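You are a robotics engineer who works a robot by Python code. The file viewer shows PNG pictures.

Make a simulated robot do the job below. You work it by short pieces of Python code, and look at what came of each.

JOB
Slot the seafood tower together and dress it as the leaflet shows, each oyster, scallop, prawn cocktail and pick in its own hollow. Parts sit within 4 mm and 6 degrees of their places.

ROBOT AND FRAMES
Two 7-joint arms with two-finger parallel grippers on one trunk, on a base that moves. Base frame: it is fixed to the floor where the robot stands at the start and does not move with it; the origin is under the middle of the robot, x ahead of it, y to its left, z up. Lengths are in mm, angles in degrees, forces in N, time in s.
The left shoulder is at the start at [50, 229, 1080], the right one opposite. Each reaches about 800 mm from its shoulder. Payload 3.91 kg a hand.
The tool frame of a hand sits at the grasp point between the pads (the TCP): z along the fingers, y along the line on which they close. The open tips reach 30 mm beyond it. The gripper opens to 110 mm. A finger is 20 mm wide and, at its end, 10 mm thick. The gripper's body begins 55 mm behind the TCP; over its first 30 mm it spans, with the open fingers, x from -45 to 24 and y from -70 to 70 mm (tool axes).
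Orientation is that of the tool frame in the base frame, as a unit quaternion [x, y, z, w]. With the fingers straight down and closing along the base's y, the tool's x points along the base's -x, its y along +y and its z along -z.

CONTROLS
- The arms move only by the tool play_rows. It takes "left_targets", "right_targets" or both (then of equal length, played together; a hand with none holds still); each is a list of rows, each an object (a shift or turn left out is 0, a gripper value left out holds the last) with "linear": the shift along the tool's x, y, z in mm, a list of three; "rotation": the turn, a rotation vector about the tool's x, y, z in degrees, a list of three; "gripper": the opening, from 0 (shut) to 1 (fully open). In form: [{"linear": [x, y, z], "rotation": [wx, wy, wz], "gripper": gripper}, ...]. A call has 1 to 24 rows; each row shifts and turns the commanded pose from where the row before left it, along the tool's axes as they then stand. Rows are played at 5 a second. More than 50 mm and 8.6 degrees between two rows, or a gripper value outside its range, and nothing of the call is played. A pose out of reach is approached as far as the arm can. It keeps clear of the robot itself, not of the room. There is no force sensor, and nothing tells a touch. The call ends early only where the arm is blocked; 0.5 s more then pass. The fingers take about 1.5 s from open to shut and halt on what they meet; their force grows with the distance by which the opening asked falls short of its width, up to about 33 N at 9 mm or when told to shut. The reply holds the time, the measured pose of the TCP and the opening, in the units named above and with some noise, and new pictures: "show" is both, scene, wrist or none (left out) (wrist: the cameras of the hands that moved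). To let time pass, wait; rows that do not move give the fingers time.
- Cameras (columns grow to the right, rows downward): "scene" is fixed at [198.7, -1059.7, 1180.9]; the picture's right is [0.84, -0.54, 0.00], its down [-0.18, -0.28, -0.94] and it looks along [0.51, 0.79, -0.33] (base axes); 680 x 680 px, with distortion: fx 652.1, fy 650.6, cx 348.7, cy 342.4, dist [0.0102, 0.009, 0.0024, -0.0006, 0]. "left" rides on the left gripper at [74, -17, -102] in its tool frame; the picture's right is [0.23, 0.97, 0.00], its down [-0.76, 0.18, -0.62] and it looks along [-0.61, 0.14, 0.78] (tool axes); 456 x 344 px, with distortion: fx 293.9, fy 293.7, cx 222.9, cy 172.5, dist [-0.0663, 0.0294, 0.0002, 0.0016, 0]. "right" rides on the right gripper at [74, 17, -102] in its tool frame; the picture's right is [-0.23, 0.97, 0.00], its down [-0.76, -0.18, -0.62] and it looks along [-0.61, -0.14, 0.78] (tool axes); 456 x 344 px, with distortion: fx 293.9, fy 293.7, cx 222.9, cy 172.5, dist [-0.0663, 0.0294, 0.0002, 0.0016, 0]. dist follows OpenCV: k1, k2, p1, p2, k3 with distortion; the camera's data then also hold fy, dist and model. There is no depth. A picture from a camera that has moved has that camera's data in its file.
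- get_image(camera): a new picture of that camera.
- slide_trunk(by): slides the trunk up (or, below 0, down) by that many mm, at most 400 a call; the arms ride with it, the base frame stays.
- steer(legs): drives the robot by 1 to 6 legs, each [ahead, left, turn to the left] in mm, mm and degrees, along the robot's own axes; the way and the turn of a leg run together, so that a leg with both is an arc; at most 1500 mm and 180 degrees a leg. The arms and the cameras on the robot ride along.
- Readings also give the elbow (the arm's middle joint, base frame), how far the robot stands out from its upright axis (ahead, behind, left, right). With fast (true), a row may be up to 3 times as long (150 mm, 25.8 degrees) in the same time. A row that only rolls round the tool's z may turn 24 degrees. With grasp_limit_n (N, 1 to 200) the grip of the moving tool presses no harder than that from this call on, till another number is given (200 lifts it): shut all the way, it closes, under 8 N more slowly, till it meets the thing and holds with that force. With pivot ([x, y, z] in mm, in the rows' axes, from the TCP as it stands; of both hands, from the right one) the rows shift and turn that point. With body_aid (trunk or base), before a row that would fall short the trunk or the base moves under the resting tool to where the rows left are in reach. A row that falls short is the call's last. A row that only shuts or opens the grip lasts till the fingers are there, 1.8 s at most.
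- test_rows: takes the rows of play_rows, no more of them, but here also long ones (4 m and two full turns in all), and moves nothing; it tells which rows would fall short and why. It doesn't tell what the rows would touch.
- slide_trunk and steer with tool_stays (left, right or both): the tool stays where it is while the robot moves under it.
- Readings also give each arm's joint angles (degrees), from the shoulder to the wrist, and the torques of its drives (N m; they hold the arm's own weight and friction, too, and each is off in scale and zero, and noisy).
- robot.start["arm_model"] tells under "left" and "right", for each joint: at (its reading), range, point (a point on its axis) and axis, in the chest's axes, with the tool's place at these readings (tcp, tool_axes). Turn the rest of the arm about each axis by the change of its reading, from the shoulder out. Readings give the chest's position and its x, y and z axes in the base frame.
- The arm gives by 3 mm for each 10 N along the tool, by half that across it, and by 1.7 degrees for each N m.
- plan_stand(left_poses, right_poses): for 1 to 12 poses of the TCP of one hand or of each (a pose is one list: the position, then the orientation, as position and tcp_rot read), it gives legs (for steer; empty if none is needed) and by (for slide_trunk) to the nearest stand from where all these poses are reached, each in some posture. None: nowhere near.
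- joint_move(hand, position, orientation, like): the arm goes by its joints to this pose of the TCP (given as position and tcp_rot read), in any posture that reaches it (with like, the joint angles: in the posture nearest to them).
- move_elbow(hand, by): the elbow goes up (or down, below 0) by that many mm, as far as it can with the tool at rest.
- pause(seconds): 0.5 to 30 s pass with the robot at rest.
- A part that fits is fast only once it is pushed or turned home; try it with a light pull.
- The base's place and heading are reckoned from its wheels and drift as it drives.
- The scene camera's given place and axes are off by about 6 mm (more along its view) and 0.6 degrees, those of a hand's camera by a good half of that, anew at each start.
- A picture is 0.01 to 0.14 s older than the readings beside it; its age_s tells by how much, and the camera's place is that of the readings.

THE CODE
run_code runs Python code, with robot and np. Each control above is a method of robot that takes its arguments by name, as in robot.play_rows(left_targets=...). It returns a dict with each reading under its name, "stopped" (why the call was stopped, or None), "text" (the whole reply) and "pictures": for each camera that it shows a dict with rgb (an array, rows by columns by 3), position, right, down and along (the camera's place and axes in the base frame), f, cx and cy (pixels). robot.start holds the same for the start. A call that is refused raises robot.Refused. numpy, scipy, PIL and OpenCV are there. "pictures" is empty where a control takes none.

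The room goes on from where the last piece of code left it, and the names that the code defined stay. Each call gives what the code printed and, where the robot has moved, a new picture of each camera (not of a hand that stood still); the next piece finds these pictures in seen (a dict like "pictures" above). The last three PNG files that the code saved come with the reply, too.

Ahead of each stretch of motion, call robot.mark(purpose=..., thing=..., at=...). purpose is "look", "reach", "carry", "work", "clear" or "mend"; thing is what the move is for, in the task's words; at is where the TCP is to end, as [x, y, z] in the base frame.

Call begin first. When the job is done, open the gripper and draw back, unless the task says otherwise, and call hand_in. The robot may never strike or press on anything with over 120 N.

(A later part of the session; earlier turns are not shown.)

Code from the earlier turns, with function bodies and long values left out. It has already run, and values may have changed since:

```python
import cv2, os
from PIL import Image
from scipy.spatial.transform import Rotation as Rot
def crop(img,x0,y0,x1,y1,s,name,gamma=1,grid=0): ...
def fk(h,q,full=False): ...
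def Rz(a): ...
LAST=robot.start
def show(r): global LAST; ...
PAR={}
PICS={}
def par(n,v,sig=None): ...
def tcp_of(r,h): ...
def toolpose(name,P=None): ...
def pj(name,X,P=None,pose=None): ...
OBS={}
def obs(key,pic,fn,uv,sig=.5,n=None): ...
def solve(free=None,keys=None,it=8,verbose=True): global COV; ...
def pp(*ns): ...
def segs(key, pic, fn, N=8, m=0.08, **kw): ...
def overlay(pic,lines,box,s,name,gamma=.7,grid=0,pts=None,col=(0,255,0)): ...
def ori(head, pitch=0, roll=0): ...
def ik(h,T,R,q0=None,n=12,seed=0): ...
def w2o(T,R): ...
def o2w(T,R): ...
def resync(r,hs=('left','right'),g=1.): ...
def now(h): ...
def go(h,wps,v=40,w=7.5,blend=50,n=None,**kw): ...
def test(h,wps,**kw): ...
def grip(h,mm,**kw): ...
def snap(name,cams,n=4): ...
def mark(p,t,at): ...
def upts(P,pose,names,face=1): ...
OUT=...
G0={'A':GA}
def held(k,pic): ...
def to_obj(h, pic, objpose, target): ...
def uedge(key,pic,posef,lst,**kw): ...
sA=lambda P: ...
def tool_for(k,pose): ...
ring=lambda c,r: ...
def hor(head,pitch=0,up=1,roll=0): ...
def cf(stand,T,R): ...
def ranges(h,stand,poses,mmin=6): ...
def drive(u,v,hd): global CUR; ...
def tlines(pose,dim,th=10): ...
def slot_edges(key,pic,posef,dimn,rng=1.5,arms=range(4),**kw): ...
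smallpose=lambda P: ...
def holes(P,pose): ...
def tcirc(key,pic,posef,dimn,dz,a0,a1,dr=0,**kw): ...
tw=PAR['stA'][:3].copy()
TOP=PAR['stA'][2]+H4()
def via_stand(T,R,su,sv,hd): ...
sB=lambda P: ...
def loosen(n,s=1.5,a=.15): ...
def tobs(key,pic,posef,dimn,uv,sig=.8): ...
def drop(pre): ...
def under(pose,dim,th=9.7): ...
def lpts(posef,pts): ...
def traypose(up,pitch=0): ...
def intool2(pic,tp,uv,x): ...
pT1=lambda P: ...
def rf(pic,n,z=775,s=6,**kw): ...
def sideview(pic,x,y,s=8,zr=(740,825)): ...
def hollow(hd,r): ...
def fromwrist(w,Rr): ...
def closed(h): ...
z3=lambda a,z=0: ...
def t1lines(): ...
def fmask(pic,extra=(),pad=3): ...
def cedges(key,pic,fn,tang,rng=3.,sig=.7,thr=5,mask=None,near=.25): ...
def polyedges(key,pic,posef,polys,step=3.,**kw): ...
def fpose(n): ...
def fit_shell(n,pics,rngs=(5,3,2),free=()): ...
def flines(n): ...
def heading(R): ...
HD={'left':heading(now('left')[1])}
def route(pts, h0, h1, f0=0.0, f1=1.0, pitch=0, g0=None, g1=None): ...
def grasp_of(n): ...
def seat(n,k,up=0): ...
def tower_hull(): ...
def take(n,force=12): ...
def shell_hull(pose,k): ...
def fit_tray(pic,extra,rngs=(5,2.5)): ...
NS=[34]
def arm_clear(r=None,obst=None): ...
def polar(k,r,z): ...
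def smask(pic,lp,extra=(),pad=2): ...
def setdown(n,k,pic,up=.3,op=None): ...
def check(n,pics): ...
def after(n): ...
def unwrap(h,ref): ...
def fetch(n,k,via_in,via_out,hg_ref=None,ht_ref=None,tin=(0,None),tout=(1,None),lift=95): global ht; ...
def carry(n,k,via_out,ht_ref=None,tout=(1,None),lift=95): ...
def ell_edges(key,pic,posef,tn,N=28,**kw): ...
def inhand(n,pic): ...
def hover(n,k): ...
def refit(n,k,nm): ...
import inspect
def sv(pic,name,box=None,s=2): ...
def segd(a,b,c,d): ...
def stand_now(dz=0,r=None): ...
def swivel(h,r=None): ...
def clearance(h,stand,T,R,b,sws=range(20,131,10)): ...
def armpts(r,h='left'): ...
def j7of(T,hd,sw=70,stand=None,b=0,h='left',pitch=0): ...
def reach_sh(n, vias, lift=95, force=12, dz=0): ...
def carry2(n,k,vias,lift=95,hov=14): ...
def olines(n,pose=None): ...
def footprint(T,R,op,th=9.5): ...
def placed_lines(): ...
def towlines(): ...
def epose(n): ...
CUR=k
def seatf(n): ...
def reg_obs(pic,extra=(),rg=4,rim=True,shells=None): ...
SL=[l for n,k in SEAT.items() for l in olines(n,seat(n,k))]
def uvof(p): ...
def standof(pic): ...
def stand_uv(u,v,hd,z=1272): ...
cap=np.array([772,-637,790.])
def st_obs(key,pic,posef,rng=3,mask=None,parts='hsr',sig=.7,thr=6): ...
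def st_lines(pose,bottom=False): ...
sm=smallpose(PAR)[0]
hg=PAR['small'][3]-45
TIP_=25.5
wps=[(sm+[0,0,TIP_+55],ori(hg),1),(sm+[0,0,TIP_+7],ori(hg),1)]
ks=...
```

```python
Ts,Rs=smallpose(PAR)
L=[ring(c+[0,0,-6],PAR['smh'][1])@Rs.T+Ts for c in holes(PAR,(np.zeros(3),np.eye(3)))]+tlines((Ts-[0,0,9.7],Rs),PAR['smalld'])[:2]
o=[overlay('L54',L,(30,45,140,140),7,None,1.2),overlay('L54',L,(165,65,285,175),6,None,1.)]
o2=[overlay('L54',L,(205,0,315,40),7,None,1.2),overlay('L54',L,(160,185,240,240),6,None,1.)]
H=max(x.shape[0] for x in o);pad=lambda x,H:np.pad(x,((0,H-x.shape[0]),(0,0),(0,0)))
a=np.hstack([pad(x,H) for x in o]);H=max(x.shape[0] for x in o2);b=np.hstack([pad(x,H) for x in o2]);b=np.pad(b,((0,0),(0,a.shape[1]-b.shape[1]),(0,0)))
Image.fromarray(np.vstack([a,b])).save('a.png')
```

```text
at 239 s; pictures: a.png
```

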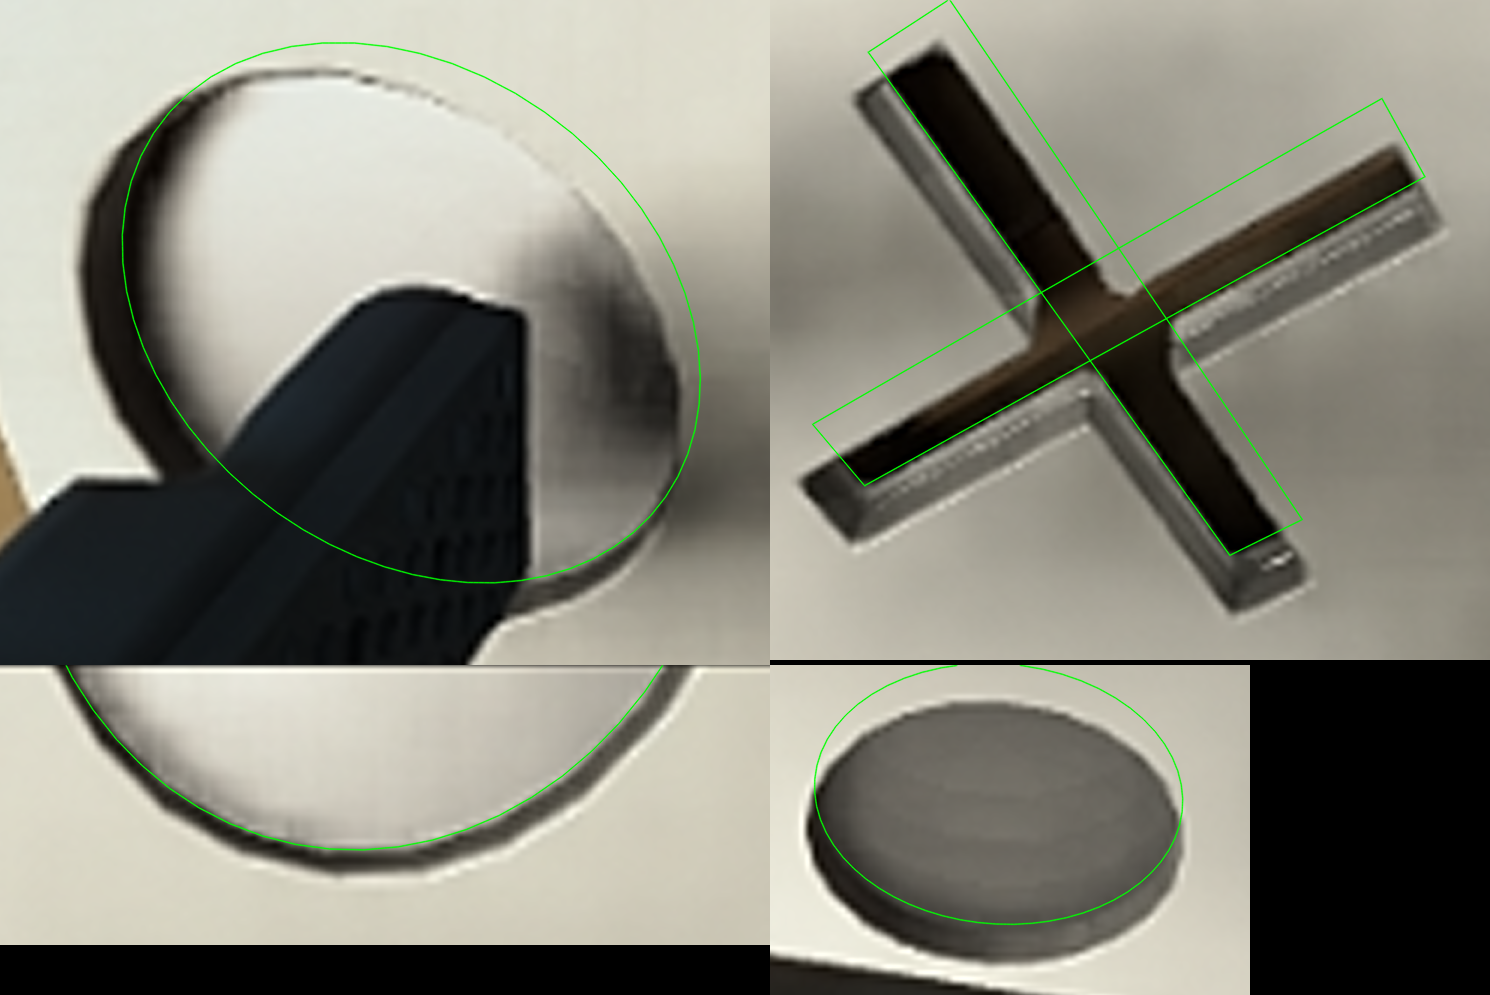

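```python
T,R=toolpose('L54');Tn,Rn=now('left');tgt=Tn+(sm+[0,0,TIP_-6.0]-T)
r=go('left',[(tgt,Rn)],v=7,g=0,quiet=True);print('down',o2w(*tcp_of(r,'left'))[0]-o2w(*tcp_of(PICS['L54']['r'],'left'))[0])
r=grip('left',0,grasp_limit_n=200,g=0,quiet=True);print('width',r['left_gripper_width'])
mark('carry','small tray',np.r_[tw[:2],990])
r=go('left',[(tgt+[0,0,22],Rn)],v=9,g=0,quiet=True);print('width',r['left_gripper_width'])
snap('55',['left','scene'],4);NS[0]=55
G0['S']=(np.array([0,0,TIP_-6.]),ori(hg).T@smallpose(PAR)[1]);par('gS',np.zeros(6),[3,3,3,3,3,3])
def fit_held_small(pic,rngs=(6,2.5),extra=()):
    for rg in rngs:
        ks=st_obs('hS'+pic,pic,held('S',pic),rg,fmask(pic,extra),'hs');solve(free=['gS'],keys=ks,verbose=False)
    print('gS',PAR['gS'],COV['gS']);return ks
fit_held_small('L55');overlay('L55',st_lines(held('S','L55')(PAR)),(0,0,456,280),3,'a.png',1.2);print(held('S','L55')(PAR)[0]-sm)
```

```text
down [ 0.7   0.11 -8.3 ]
width 96.2
width 96.2
L55 cam-tcp [-0.85  1.3  -1.2 ] [ 0.05  0.   -0.09]
gS [ 0.68 -0.58 -2.96  0.22  0.07  0.07] [0.08 0.07 0.15 0.18 0.17 0.07]
[ 1.07 -1.45 20.5 ]
at 242 s; pictures: scene, left, a.png
```

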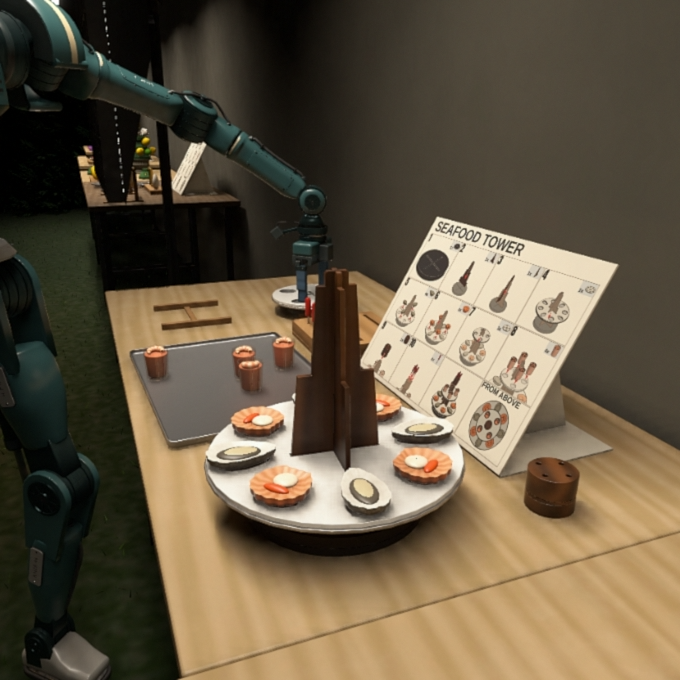

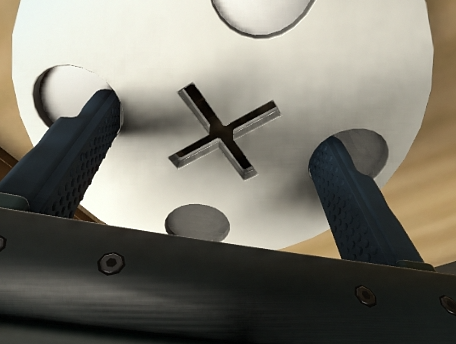

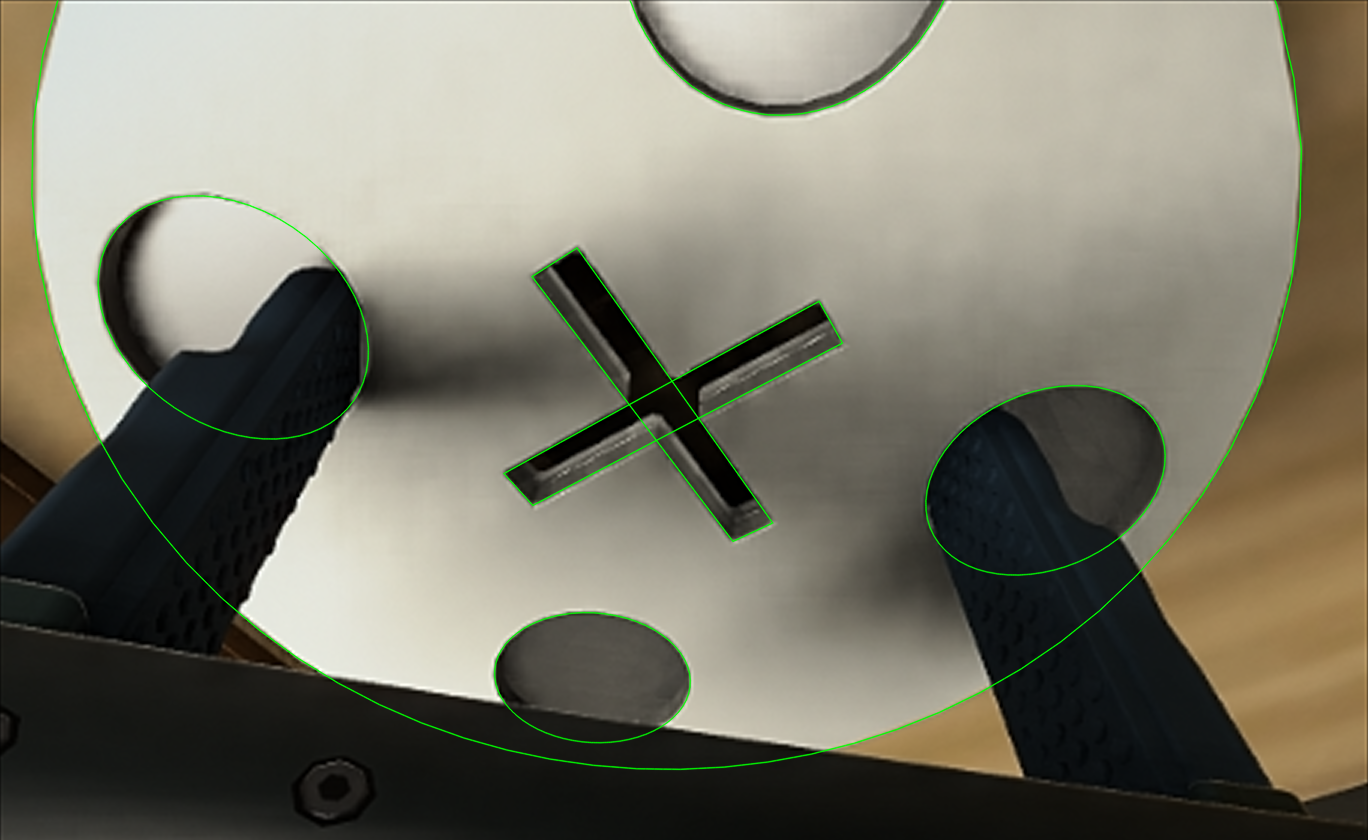

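```python
FS=(168,-225,-68);S=stand_uv(*FS);hp_=-16.4+5;d=Rz(hp_)[:,0]
ranges('right',S,[('pinch z%d r%d'%(z,r_),np.r_[tw[:2],z]-d*r_,hor(hp_,0,-1)) for z,r_ in((965,200),(965,82),(921,82),(921,170))])
ranges('left',S,[('over',np.r_[tw[:2],z],ori(-61.4)) for z in(1085,985)]+[('cap h%d p%d'%(h,p),cap,ori(h+180,-p)) for h,p in((-55,30),(-65,30),(-75,30),(-65,22))]+[('pk%d'%i,PAR['pk%d'%i]-[0,0,5],ori(0)) for i in(0,3)])
Tp,Rp=via_stand(np.r_[tw[:2],965]-d*200,hor(hp_,0,-1),*FS);print(Tp,uvof(Tp))
st=stand_now();t,r_=cf(st,Tp,Rp);q0=np.array(LAST['right_joint angles']);e,m,q1=ik('right',t,r_,np.array([24,10,-92,100,-73,-45,8.]))[0];print(e,m,np.round(q1))
for s in np.linspace(0,1,9):
    P_,RR,pts,_=fk('right',q0+(q1-q0)*s,1);f=lambda p:Rz(st[2])@p+[st[0],st[1],st[3]];print(np.round(np.r_[uvof(f(P_)),f(P_)[2]]),'elbow',np.round(np.r_[uvof(f(pts[3])),f(pts[3])[2]]),np.round(P_))
```

```text
pinch z965 r200 [ 175   -5 -307] b0 sw-5..100 best 37 [21, 14, -89, 98, -77, -31, 10] | b1 sw-10..100 best 26 [-10, 3, -53, 98, -91, 4, -5]
pinch z965 r82 [ 240   93 -307] b0 sw-10..100 best 18 [33, -5, -92, 75, -72, -30, 18] | b1 sw-10..100 best 16 [45, -7, -106, 75, 117, 42, -154]
pinch z921 r82 [ 240   93 -351] b0 sw-10..95 best 16 [28, -7, -89, 66, -91, -28, 33] | b1 sw-10..95 best 16 [28, -7, -89, 66, 89, 28, -147]
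pinch z921 r170 [ 192   20 -351] b0 sw-10..100 best 31 [21, 8, -89, 84, -91, -30, 25] | b1 sw-10..100 best 27 [5, 5, -68, 84, 59, 13, -142]
over [390 320   3] b0 sw70..110 best 31 [111, 67, -115, 110, 96, -82, 47] | b1 sw70..110 best 31 [111, 67, -115, 110, -84, 82, -133] | b2 sw110..140 best 22 [-44, 124, 31, 110, 108, -66, 44] | b3 sw110..140 best 22 [-44, 124, 31, 110, -72, 66, -136]
over [390 320 -97] b0 sw55..115 best 37 [86, 66, -104, 107, 83, -73, 49] | b1 sw55..115 best 37 [86, 66, -104, 107, -97, 73, -131] | b2 sw130..145 best 10 [-55, 137, 17, 107, 109, -41, 45] | b3 sw130..145 best 10 [-55, 137, 17, 107, -71, 41, -135]
cap h-55 p30 [ 507  437 -317] b0 sw-10..5 best 11 [43, 15, 28, 27, 1, -43, 160] | b1 sw20..150 best 25 [57, 34, -97, 27, -85, 24, 9]
cap h-65 p30 [ 505  454 -317] b0 sw-10..140 best 21 [44, 18, 24, 24, 13, -44, 146] | b1 sw10..150 best 21 [55, 34, -90, 24, -72, 26, -17]
cap h-75 p30 [ 505  470 -317] b0 sw-10..130 best 14 [53, 31, -73, 16, 108, -33, 138] | b1 sw0..150 best 14 [53, 31, -73, 16, -72, 33, -42]
cap h-65 p22 [ 529  455 -306] 
pk0 [  -6  770 -251] b0 sw-10..150 best 21 [-6, 53, 103, 23, -5, -77, -29] | b1 sw25..150 best 12 [-20, 54, 75, 23, -147, 75, 159] | b2 sw25..80 best 18 [151, 124, -127, 23, 61, -71, -16] | b3 sw25..80 best 11 [159, 126, -109, 23, -143, 75, 160]
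pk3 [  95  704 -250] b0 sw-10..125 best 36 [-29, 45, 51, 57, 51, -79, 9] | b1 sw85..125 best 8 [-51, 61, 28, 57, -92, 59, -164] | b2 sw40..80 best 13 [149, 133, -132, 57, 56, -77, 10]
[492.9    9.55 965.  ] [482.03 103.43]
0.0004451489137239316 38.69629415997862 [ 27.  17. -96. 105. -70. -38.   7.]
[ 269. -209. 1258.] elbow [  15. -303. 1318.] [ 357. -217.  -16.]
[ 335. -165. 1199.] elbow [  43. -308. 1286.] [ 370. -139.  -75.]
[ 389. -113. 1150.] elbow [  66. -306. 1247.] [ 371.  -64. -125.]
[ 432.  -61. 1110.] elbow [  84. -298. 1205.] [ 364.    3. -165.]
[ 465.  -14. 1077.] elbow [  97. -282. 1160.] [ 353.   60. -198.]
[ 488.   25. 1048.] elbow [ 104. -258. 1116.] [ 340.  104. -226.]
[ 500.   57. 1021.] elbow [ 104. -228. 1074.] [ 326.  134. -254.]
[499.  82. 993.] elbow [  99. -190. 1037.] [ 307.  150. -281.]
[482. 103. 965.] elbow [  89. -147. 1006.] [ 280.  153. -310.]
at 242 s; pictures: none, as the robot has not moved
```

```python
To,Ro=w2o(Tp,Rp);mark('reach','small tray',Tp)
r=robot.joint_move(hand='right',position=[float(x) for x in To],orientation=[float(x) for x in Rot.from_matrix(Ro).as_quat()],like=[float(x) for x in q1]);show(r);resync(r,('right',))
g55=PAR['gS'].copy();snap('56',['left','scene'],4);NS[0]=56
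fit_held_small('L56',(2.5,));print(PAR['gS']-g55)
a=PICS['L55']['rgb'];b=PICS['L56']['rgb']
for box in[(165,75,285,185),(205,0,315,40),(160,200,240,245)]:
    x0,y0,x1,y1=box;w=np.eye(2,3,dtype=np.float32);cc,w=cv2.findTransformECC(a[y0:y1,x0:x1].mean(2).astype(np.float32),b[y0:y1,x0:x1].mean(2).astype(np.float32),w,cv2.MOTION_TRANSLATION);print(cc,w[:,2])
```

```text
stopped None
time 245.8
left_position [937.1, 200.0, 816.2]
left_tcp_rot [0.473, 0.881, 0.0, 0.0]
left_gripper_width 96.2
left_joint angles [43.9, 67.0, -80.4, 45.5, 102.6, -54.4, -26.0]
left_joint torques [9.05, 10.59, 3.36, -2.38, 0.09, 0.37, -0.14]
left_elbow [713.7, 308.7, 1180.5]
right_position [489.2, 7.9, 964.9]
right_tcp_rot [0.496, -0.502, 0.505, -0.498]
right_gripper_width 109.9
right_joint angles [24.5, 17.5, -92.7, 104.8, -71.9, -34.8, 6.6]
right_joint torques [6.57, -6.5, 3.79, 5.61, -0.92, -0.16, -0.14]
right_elbow [48.9, -147.6, 999.8]
trunk travel left (down, up) [-495.0, 8.0]
robot x, y, heading [211.8, 160.6, -57.5]
stands out [409.0, 295.0, 700.0, 354.0]
chest position [209.3, 160.9, 1274.5]
L56 cam-tcp [-0.77  1.36 -1.3 ] [ 0.07  0.   -0.1 ]
gS [ 0.69 -0.59 -3.    0.21  0.1   0.08] [0.08 0.07 0.15 0.18 0.17 0.07]
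[ 0.01 -0.01 -0.04 -0.    0.03  0.01]
0.9997120460980039 [-0.    0.01]
0.9997407619554263 [0.   0.01]
0.9999573809620836 [-0. -0.]
at 246 s; pictures: scene, right
```

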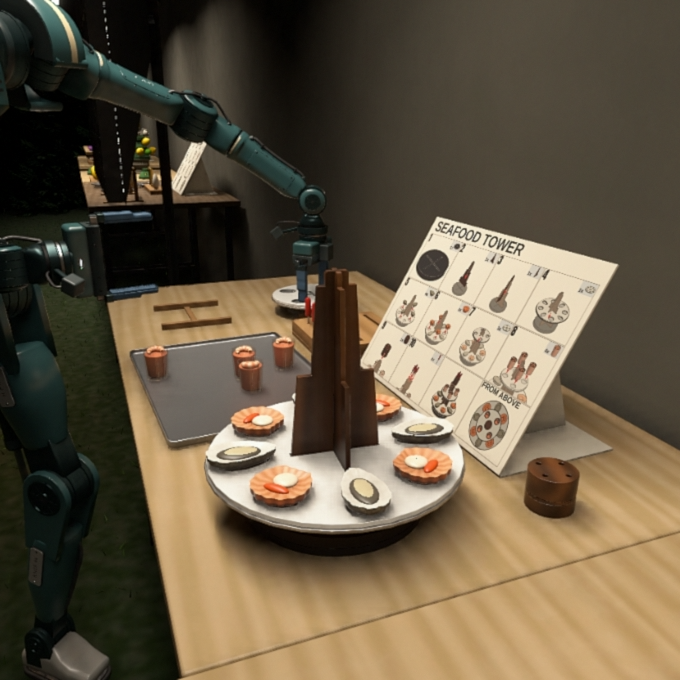

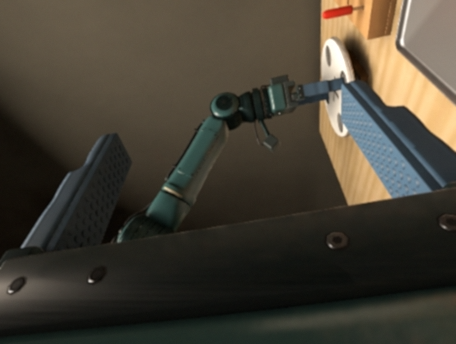

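```python
def spose(up):  # small tray on the tower axis, its underside 'up' above the tower top
    return np.r_[tw[:2],TOP+9.7+up],Rz(-16.3)
Tt,Rt=tool_for('S',spose(30));Tc,Rc=via_stand(Tt,ori(heading(Rt)),*FS);print(Tt,heading(Rt),Tc,uvof(Tc),heading(Rc))
T0,R0=now('left');wps=[(T0+[-10,0,90],R0),(Tc,Rc)]
if 'every' in test('left',wps):
    mark('carry','small tray',Tt);go('left',wps,v=[25,34],blend=60,quiet=True);print(LAST['left_joint angles'],LAST['left_gripper_width'])
    drive(*FS)
    snap('57',['left','scene','right'],4);NS[0]=57;fit_held_small('L57',(3,2))
```

```text
[ 564.58 -493.68 1095.05] -61.38030788858391 [ 692.24    9.08 1095.05] [677.79 141.  ] -50.327710325716744
13 rows: every row is in reach
[71.6, 70.8, -66.8, 116.9, 87.4, -98.0, 51.1] 96.1
stopped None
time 252.7
left_position [576.2, -498.3, 1094.8]
left_tcp_rot [0.504, 0.864, 0.002, -0.001]
left_gripper_width 96.1
left_joint angles [71.5, 70.9, -66.8, 116.9, 87.3, -97.9, 51.4]
left_joint torques [10.31, 2.18, 5.98, -0.22, 0.16, 0.42, -0.17]
left_elbow [669.7, -213.6, 1247.1]
right_position [378.1, -460.2, 963.9]
right_tcp_rot [-0.452, 0.546, -0.543, 0.451]
right_gripper_width 109.9
right_joint angles [24.6, 17.5, -92.7, 104.9, -70.9, -34.6, 5.9]
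right_joint torques [7.4, -5.69, 4.26, 5.28, -1.01, -0.02, -0.06]
right_elbow [-87.0, -538.8, 1003.3]
trunk travel left (down, up) [-496.0, 7.0]
robot x, y, heading [127.2, -263.5, -67.3]
stands out [439.0, 295.0, 584.0, 354.0]
chest position [127.5, -260.6, 1276.1]
L57 cam-tcp [-0.36  0.66 -1.87] [0.13 0.12 0.14]
R57 cam-tcp [1.24 1.2  1.56] [ 0.05 -0.01  0.01]
gS [ 0.65 -0.51 -3.1   0.12  0.16  0.05] [0.08 0.07 0.15 0.18 0.17 0.07]
at 253 s; pictures: scene, right, left
```

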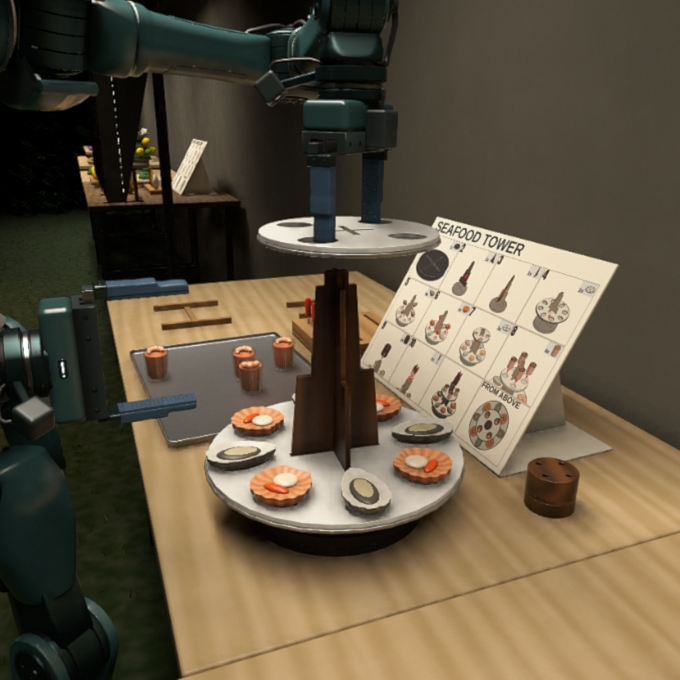

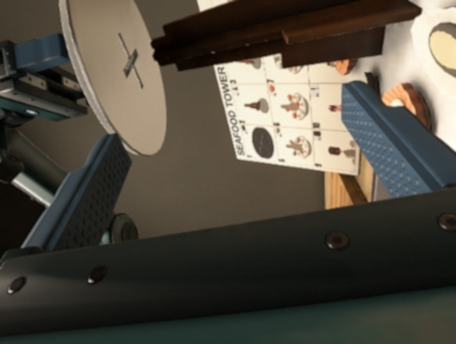

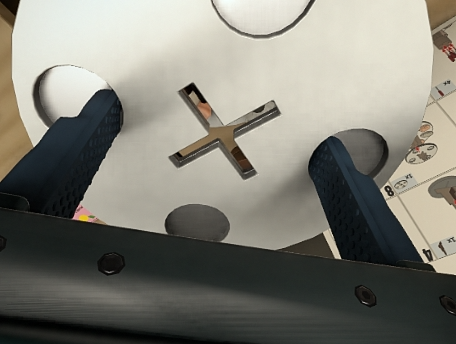

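```python
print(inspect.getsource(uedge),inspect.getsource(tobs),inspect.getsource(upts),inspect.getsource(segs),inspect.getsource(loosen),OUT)
hp=held('S','L57');L=towlines()+st_lines(hp(PAR),True)+tlines((hp(PAR)[0]-[0,0,9.7],hp(PAR)[1]),PAR['smalld'])[:2]
overlay('R57',L,(50,0,456,170),3.7,'a.png',.6);overlay('S57',L,(250,205,450,330),7,'b.png',.7);print(hp(PAR)[0]-spose(0)[0])
```

```text
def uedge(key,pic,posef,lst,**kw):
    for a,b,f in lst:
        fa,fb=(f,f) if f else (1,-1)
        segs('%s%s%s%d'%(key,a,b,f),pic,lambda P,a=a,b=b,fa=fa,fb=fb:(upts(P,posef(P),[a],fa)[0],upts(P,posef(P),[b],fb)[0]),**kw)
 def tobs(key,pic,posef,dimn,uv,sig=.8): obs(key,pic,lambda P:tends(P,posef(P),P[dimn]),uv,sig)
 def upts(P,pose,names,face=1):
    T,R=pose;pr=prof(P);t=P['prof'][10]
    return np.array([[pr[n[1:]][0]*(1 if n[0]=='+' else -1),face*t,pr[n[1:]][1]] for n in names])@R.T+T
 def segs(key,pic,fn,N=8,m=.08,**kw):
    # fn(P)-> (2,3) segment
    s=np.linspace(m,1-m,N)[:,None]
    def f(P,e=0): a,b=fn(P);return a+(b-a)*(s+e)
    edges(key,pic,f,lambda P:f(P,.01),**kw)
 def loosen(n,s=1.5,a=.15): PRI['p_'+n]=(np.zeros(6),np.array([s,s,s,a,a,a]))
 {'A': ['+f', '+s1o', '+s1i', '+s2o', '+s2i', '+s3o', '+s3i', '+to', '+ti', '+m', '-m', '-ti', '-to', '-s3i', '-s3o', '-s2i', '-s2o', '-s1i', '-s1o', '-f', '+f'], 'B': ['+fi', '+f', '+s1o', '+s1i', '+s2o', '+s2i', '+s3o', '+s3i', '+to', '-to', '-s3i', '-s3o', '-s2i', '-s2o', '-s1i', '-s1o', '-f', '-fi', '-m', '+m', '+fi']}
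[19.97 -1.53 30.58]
at 253 s; pictures: a.png, b.png
```

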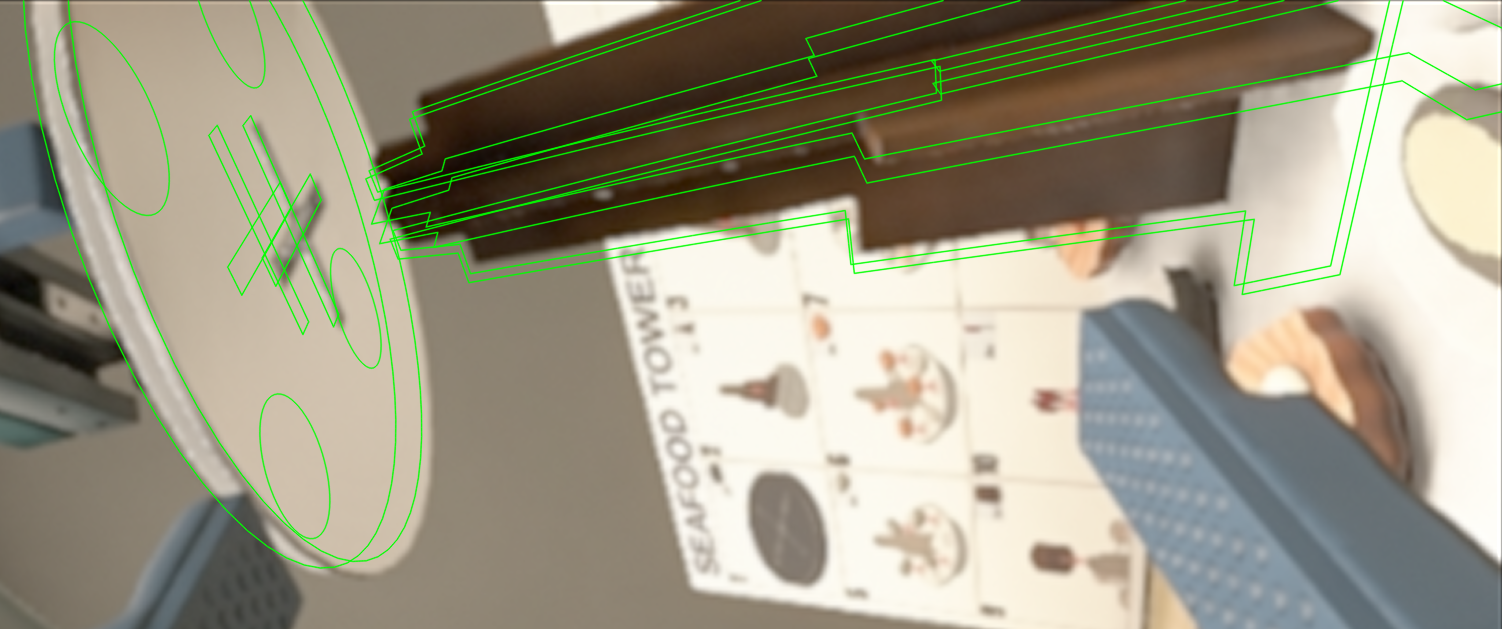

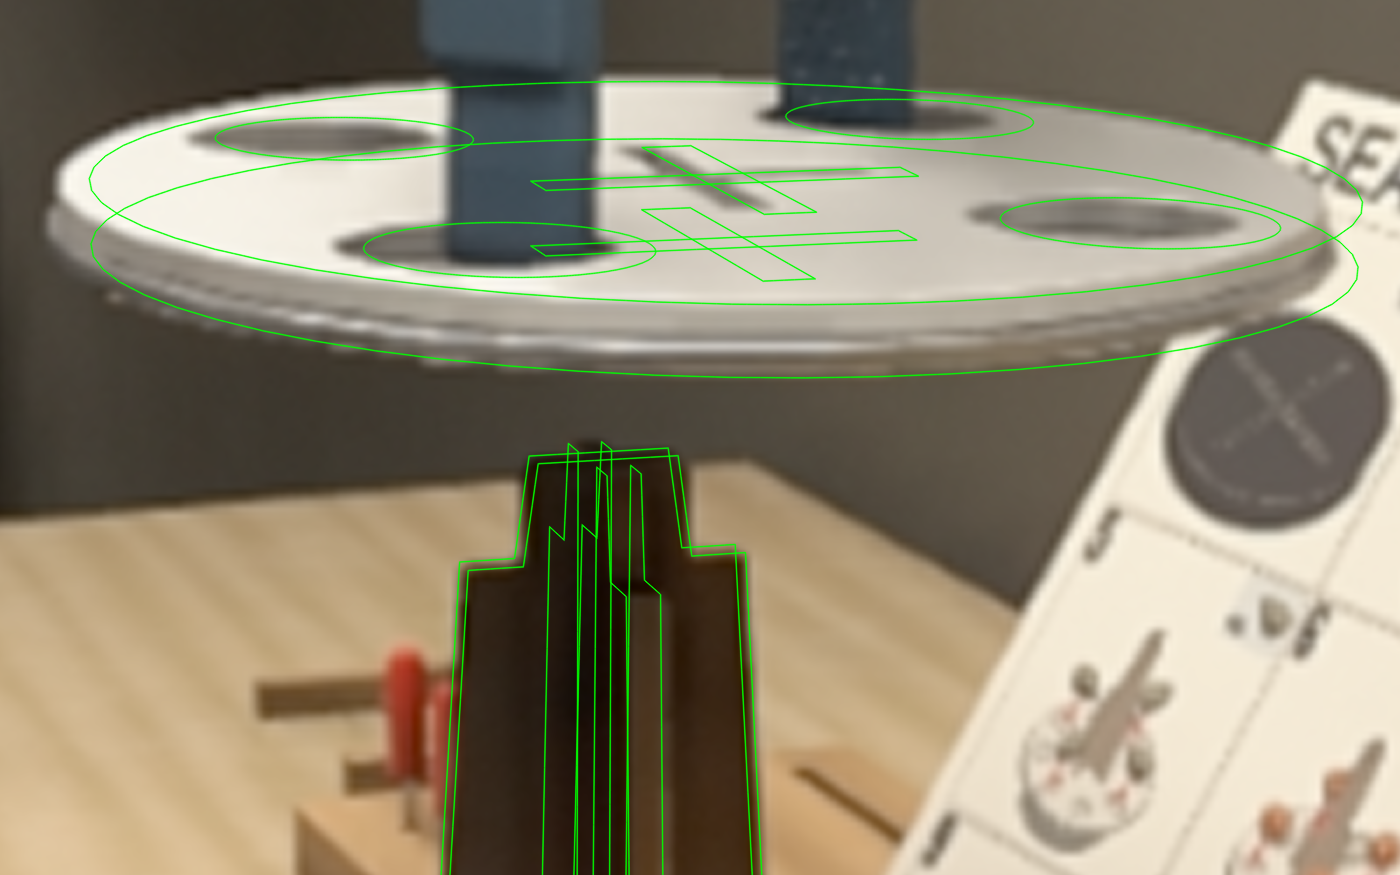

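```python
def zp(x,y,x0,y0,s): return [x0+(x+.5)/s-.5,y0+(y+.5)/s-.5]
hp=held('S','L57')
hc=holes(PAR,hp(PAR));uvm=pj('S57',hc);uv=np.array([zp(*p,250,205,7) for p in[(322,138),(875,118),(1105,217),(478,245)]]);idx=[np.argmin(np.linalg.norm(uvm-q,axis=1)) for q in uv]
obs('tmpS','S57',lambda P:holes(P,held('S','L57')(P))[idx],uv,.7)
for nm,p in(('A',sA),('B',sB)): print(nm,p(PAR)[1][:,0],p(PAR)[1][:,1])
def near(pic,uv,names=('+s2o','-s2o','+s3o','-s3o')):
    c=[(np.linalg.norm(pj(pic,upts(PAR,p(PAR),[n],f))[0]-uv),p,n,f) for p in(sA,sB) for n in names for f in(1,-1)];return min(c,key=lambda x:x[0])[1:]
pairs=[((854,273),(863,250)),((470,283),(476,263)),((412,113),(420,93))];fs=[near('R57',zp(*a,50,0,3.7)) for a,b in pairs]
print([(('A' if p is sA else 'B'),n,f) for p,n,f in fs])
obs('tmpR','R57',lambda P:np.vstack([upts(P,p(P),[n],f) for p,n,f in fs]),[zp(*b,50,0,3.7) for a,b in pairs],.7)
loosen('L57',1.2,.12);loosen('R57',1.2,.12);solve(free=['st8','p_L57','p_R57'],keys=['tmpS','tmpR']);pp('st8','p_L57','p_R57')
def showS(nm,boxR=(50,0,456,170),boxS=(250,205,450,330),sR=3.7,sS=7,lp=None):
    hp=held('S',lp or 'L'+nm);T,R=hp(PAR);L=st_lines((T,R),True)
    overlay('R'+nm,towlines()+L[2:4]+tlines((T-R[:,2]*9.7,R),PAR['smalld'])[:2],boxR,sR,'a.png',.6);overlay('S'+nm,L[:3]+L[4:],boxS,sS,'b.png',.7)
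    Ts,Rs=spose(0);print('tray vs tower',Rs.T@(T-Ts),Rot.from_matrix(Rs.T@R).as_rotvec(degrees=True))
showS('57')
```

```text
A [0.28 0.96 0.  ] [-0.96  0.28  0.  ]
B [ 0.96 -0.28  0.  ] [ 0.28  0.96 -0.  ]
[('A', '+s2o', 1), ('A', '+s3o', 1), ('A', '-s3o', -1)]
rms px: {'tmpS': 0.44, 'tmpR': 0.55}
st8 [2.76 1.73 0.67] +- [1.7  2.44 0.3 ]
p_L57 [ 0.    0.33 -0.13 -0.02  0.   -0.  ] +- [1.08 1.11 0.45 0.12 0.12 0.12]
p_R57 [-0.19 -0.17  2.46  0.04 -0.08 -0.  ] +- [1.09 1.09 0.54 0.12 0.11 0.12]
tray vs tower [15.92  7.82 30.45] [0.34 0.3  1.44]
at 253 s; pictures: a.png, b.png
```

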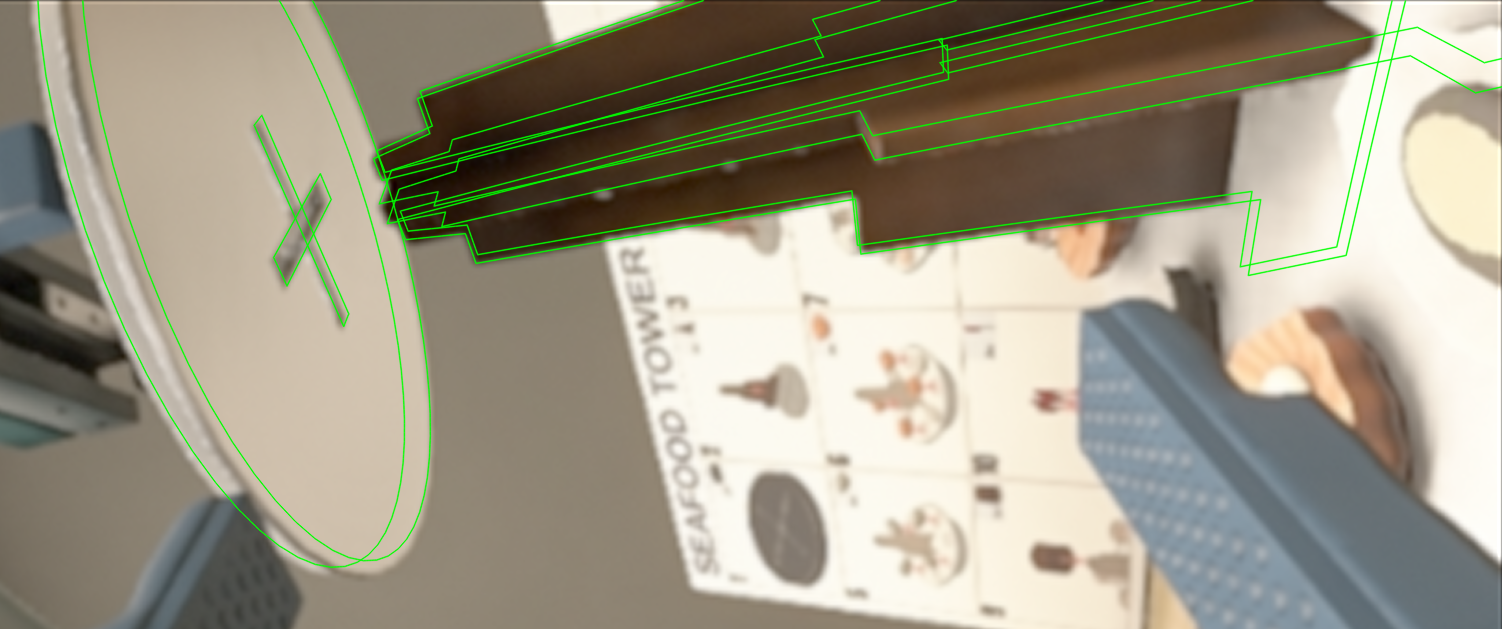

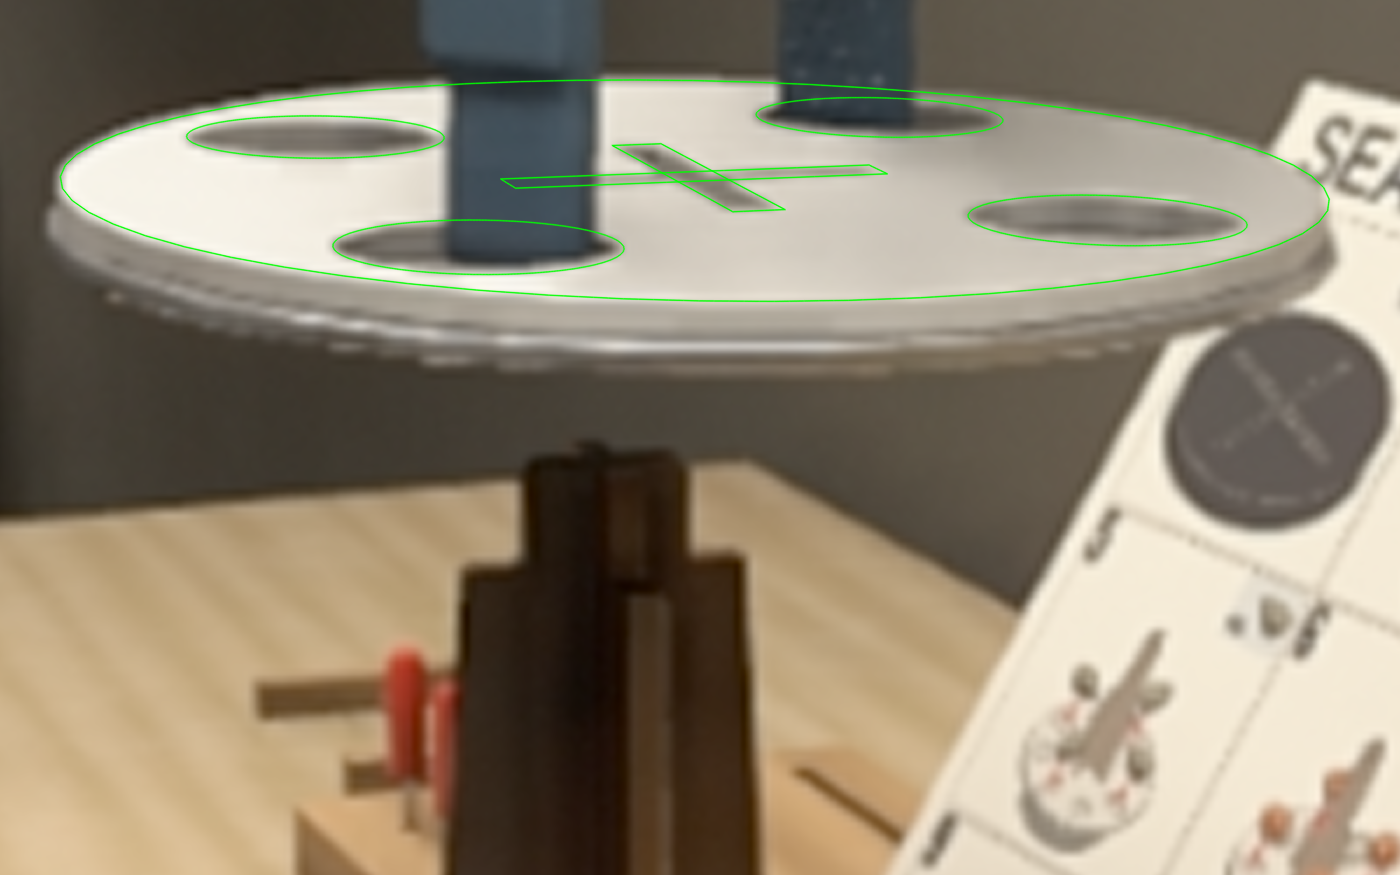

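```python
hp=held('S','L57');T,R=to_obj('left','L57',hp(PAR),spose(4))
mark('carry','small tray',T-[0,0,75]);go('left',[(T+[0,0,12],R),(T,R)],v=[12,6],blend=5,g=0,quiet=True)
snap('58',['left','scene','right'],5);NS[0]=58;loosen('L58',1.5,.12);loosen('R58',1.5,.12);PAR['p_R58'][:]=PAR['p_R57']
def tower_R(pic,rg=2.5):
    ks=[];m=fmask(pic)
    def e(key,p,a,b,f,N=8):
        s=np.linspace(.12,.88,N)[:,None]
        fn=lambda P,d=0:(lambda x:x[0]+(x[1]-x[0])*(s+d))(upts(P,p(P),[a,b],f))
        cedges(key+pic,pic,fn,lambda P:fn(P,.01),rng=rg,mask=m,sig=.6,thr=4);ks.append(key+pic)
    e('ta',sA,'+s3o','+s2i',-1 if 0 else 1);e('tb',sA,'-s3o','-s2i',-1);e('tc',sA,'+s2o','+s1i',1);e('td',sA,'+s2o','+s2i',1,4);e('te',sA,'+s3o','+s3i',1,3);e('tf',sA,'-s3o','-s3i',-1,3)
    return [k for k in ks if k in OBS]
def slot_R(pic,posef,rg=2):
    def g(P,e=0):
        T,R=posef(P);l,w=P['smalld'][2:4];p=[[x+e,s*w,-9.7] for s in(1,-1) for x in np.linspace(13,l-3,4)]
        return np.vstack([np.array(p)@Rz(90*k).T for k in (0,2)]+[np.array([[l,e,-9.7]])@Rz(90*k).T for k in(1,3)])@R.T+T
    cedges('sl'+pic,pic,g,lambda P:g(P,.1),rng=rg,sig=.6,thr=3,near=.5);return [k for k in['sl'+pic] if k in OBS]
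def fit_over(nm):
    lp='L'+nm;hp=held('S',lp)
    for rg in(3,2):
        ks=st_obs('hS'+lp,lp,hp,2,fmask(lp),'hs')+st_obs('hSS'+nm,'S'+nm,hp,rg*.7,smask('S'+nm,lp),'h',sig=.8)+tower_R('R'+nm,rg)+slot_R('R'+nm,hp,rg*.7)
        solve(free=['gS','p_'+lp,'p_R'+nm],keys=ks,verbose=(rg==2))
    pp('gS','p_'+lp,'p_R'+nm)
fit_over('58');showS('58',(60,0,300,150),(250,230,450,330),6,7)
overlay('L58',towlines(),(160,70,300,200),7,'c.png',.8);
```

```text
L58 cam-tcp [-0.7  -0.59 -1.29] [-0.1  -0.12  0.16]
R58 cam-tcp [ 0.1   1.21 -0.49] [0.06 0.02 0.04]
rms px: {'hSL58h': 0.32, 'hSL58s': 0.29, 'hSS58h': 0.3, 'taR58': 0.07, 'tbR58': 0.15, 'tcR58': 0.24, 'tdR58': 0.28, 'teR58': 0.3, 'tfR58': 0.43, 'slR58': 0.36}
gS [ 0.67 -0.52 -3.11 -0.04  0.08  0.03] +- [0.08 0.07 0.14 0.13 0.12 0.06]
p_L58 [ 0.56  1.78 -0.29 -0.04  0.01 -0.03] +- [0.31 0.3  0.18 0.11 0.1  0.11]
p_R58 [1.02 0.01 1.21 0.12 0.02 0.05] +- [0.75 0.39 0.42 0.08 0.11 0.11]
tray vs tower [0.02 1.39 4.49] [-0.14 -0.22  0.21]
at 254 s; pictures: scene, left, a.png, b.png, c.png
```

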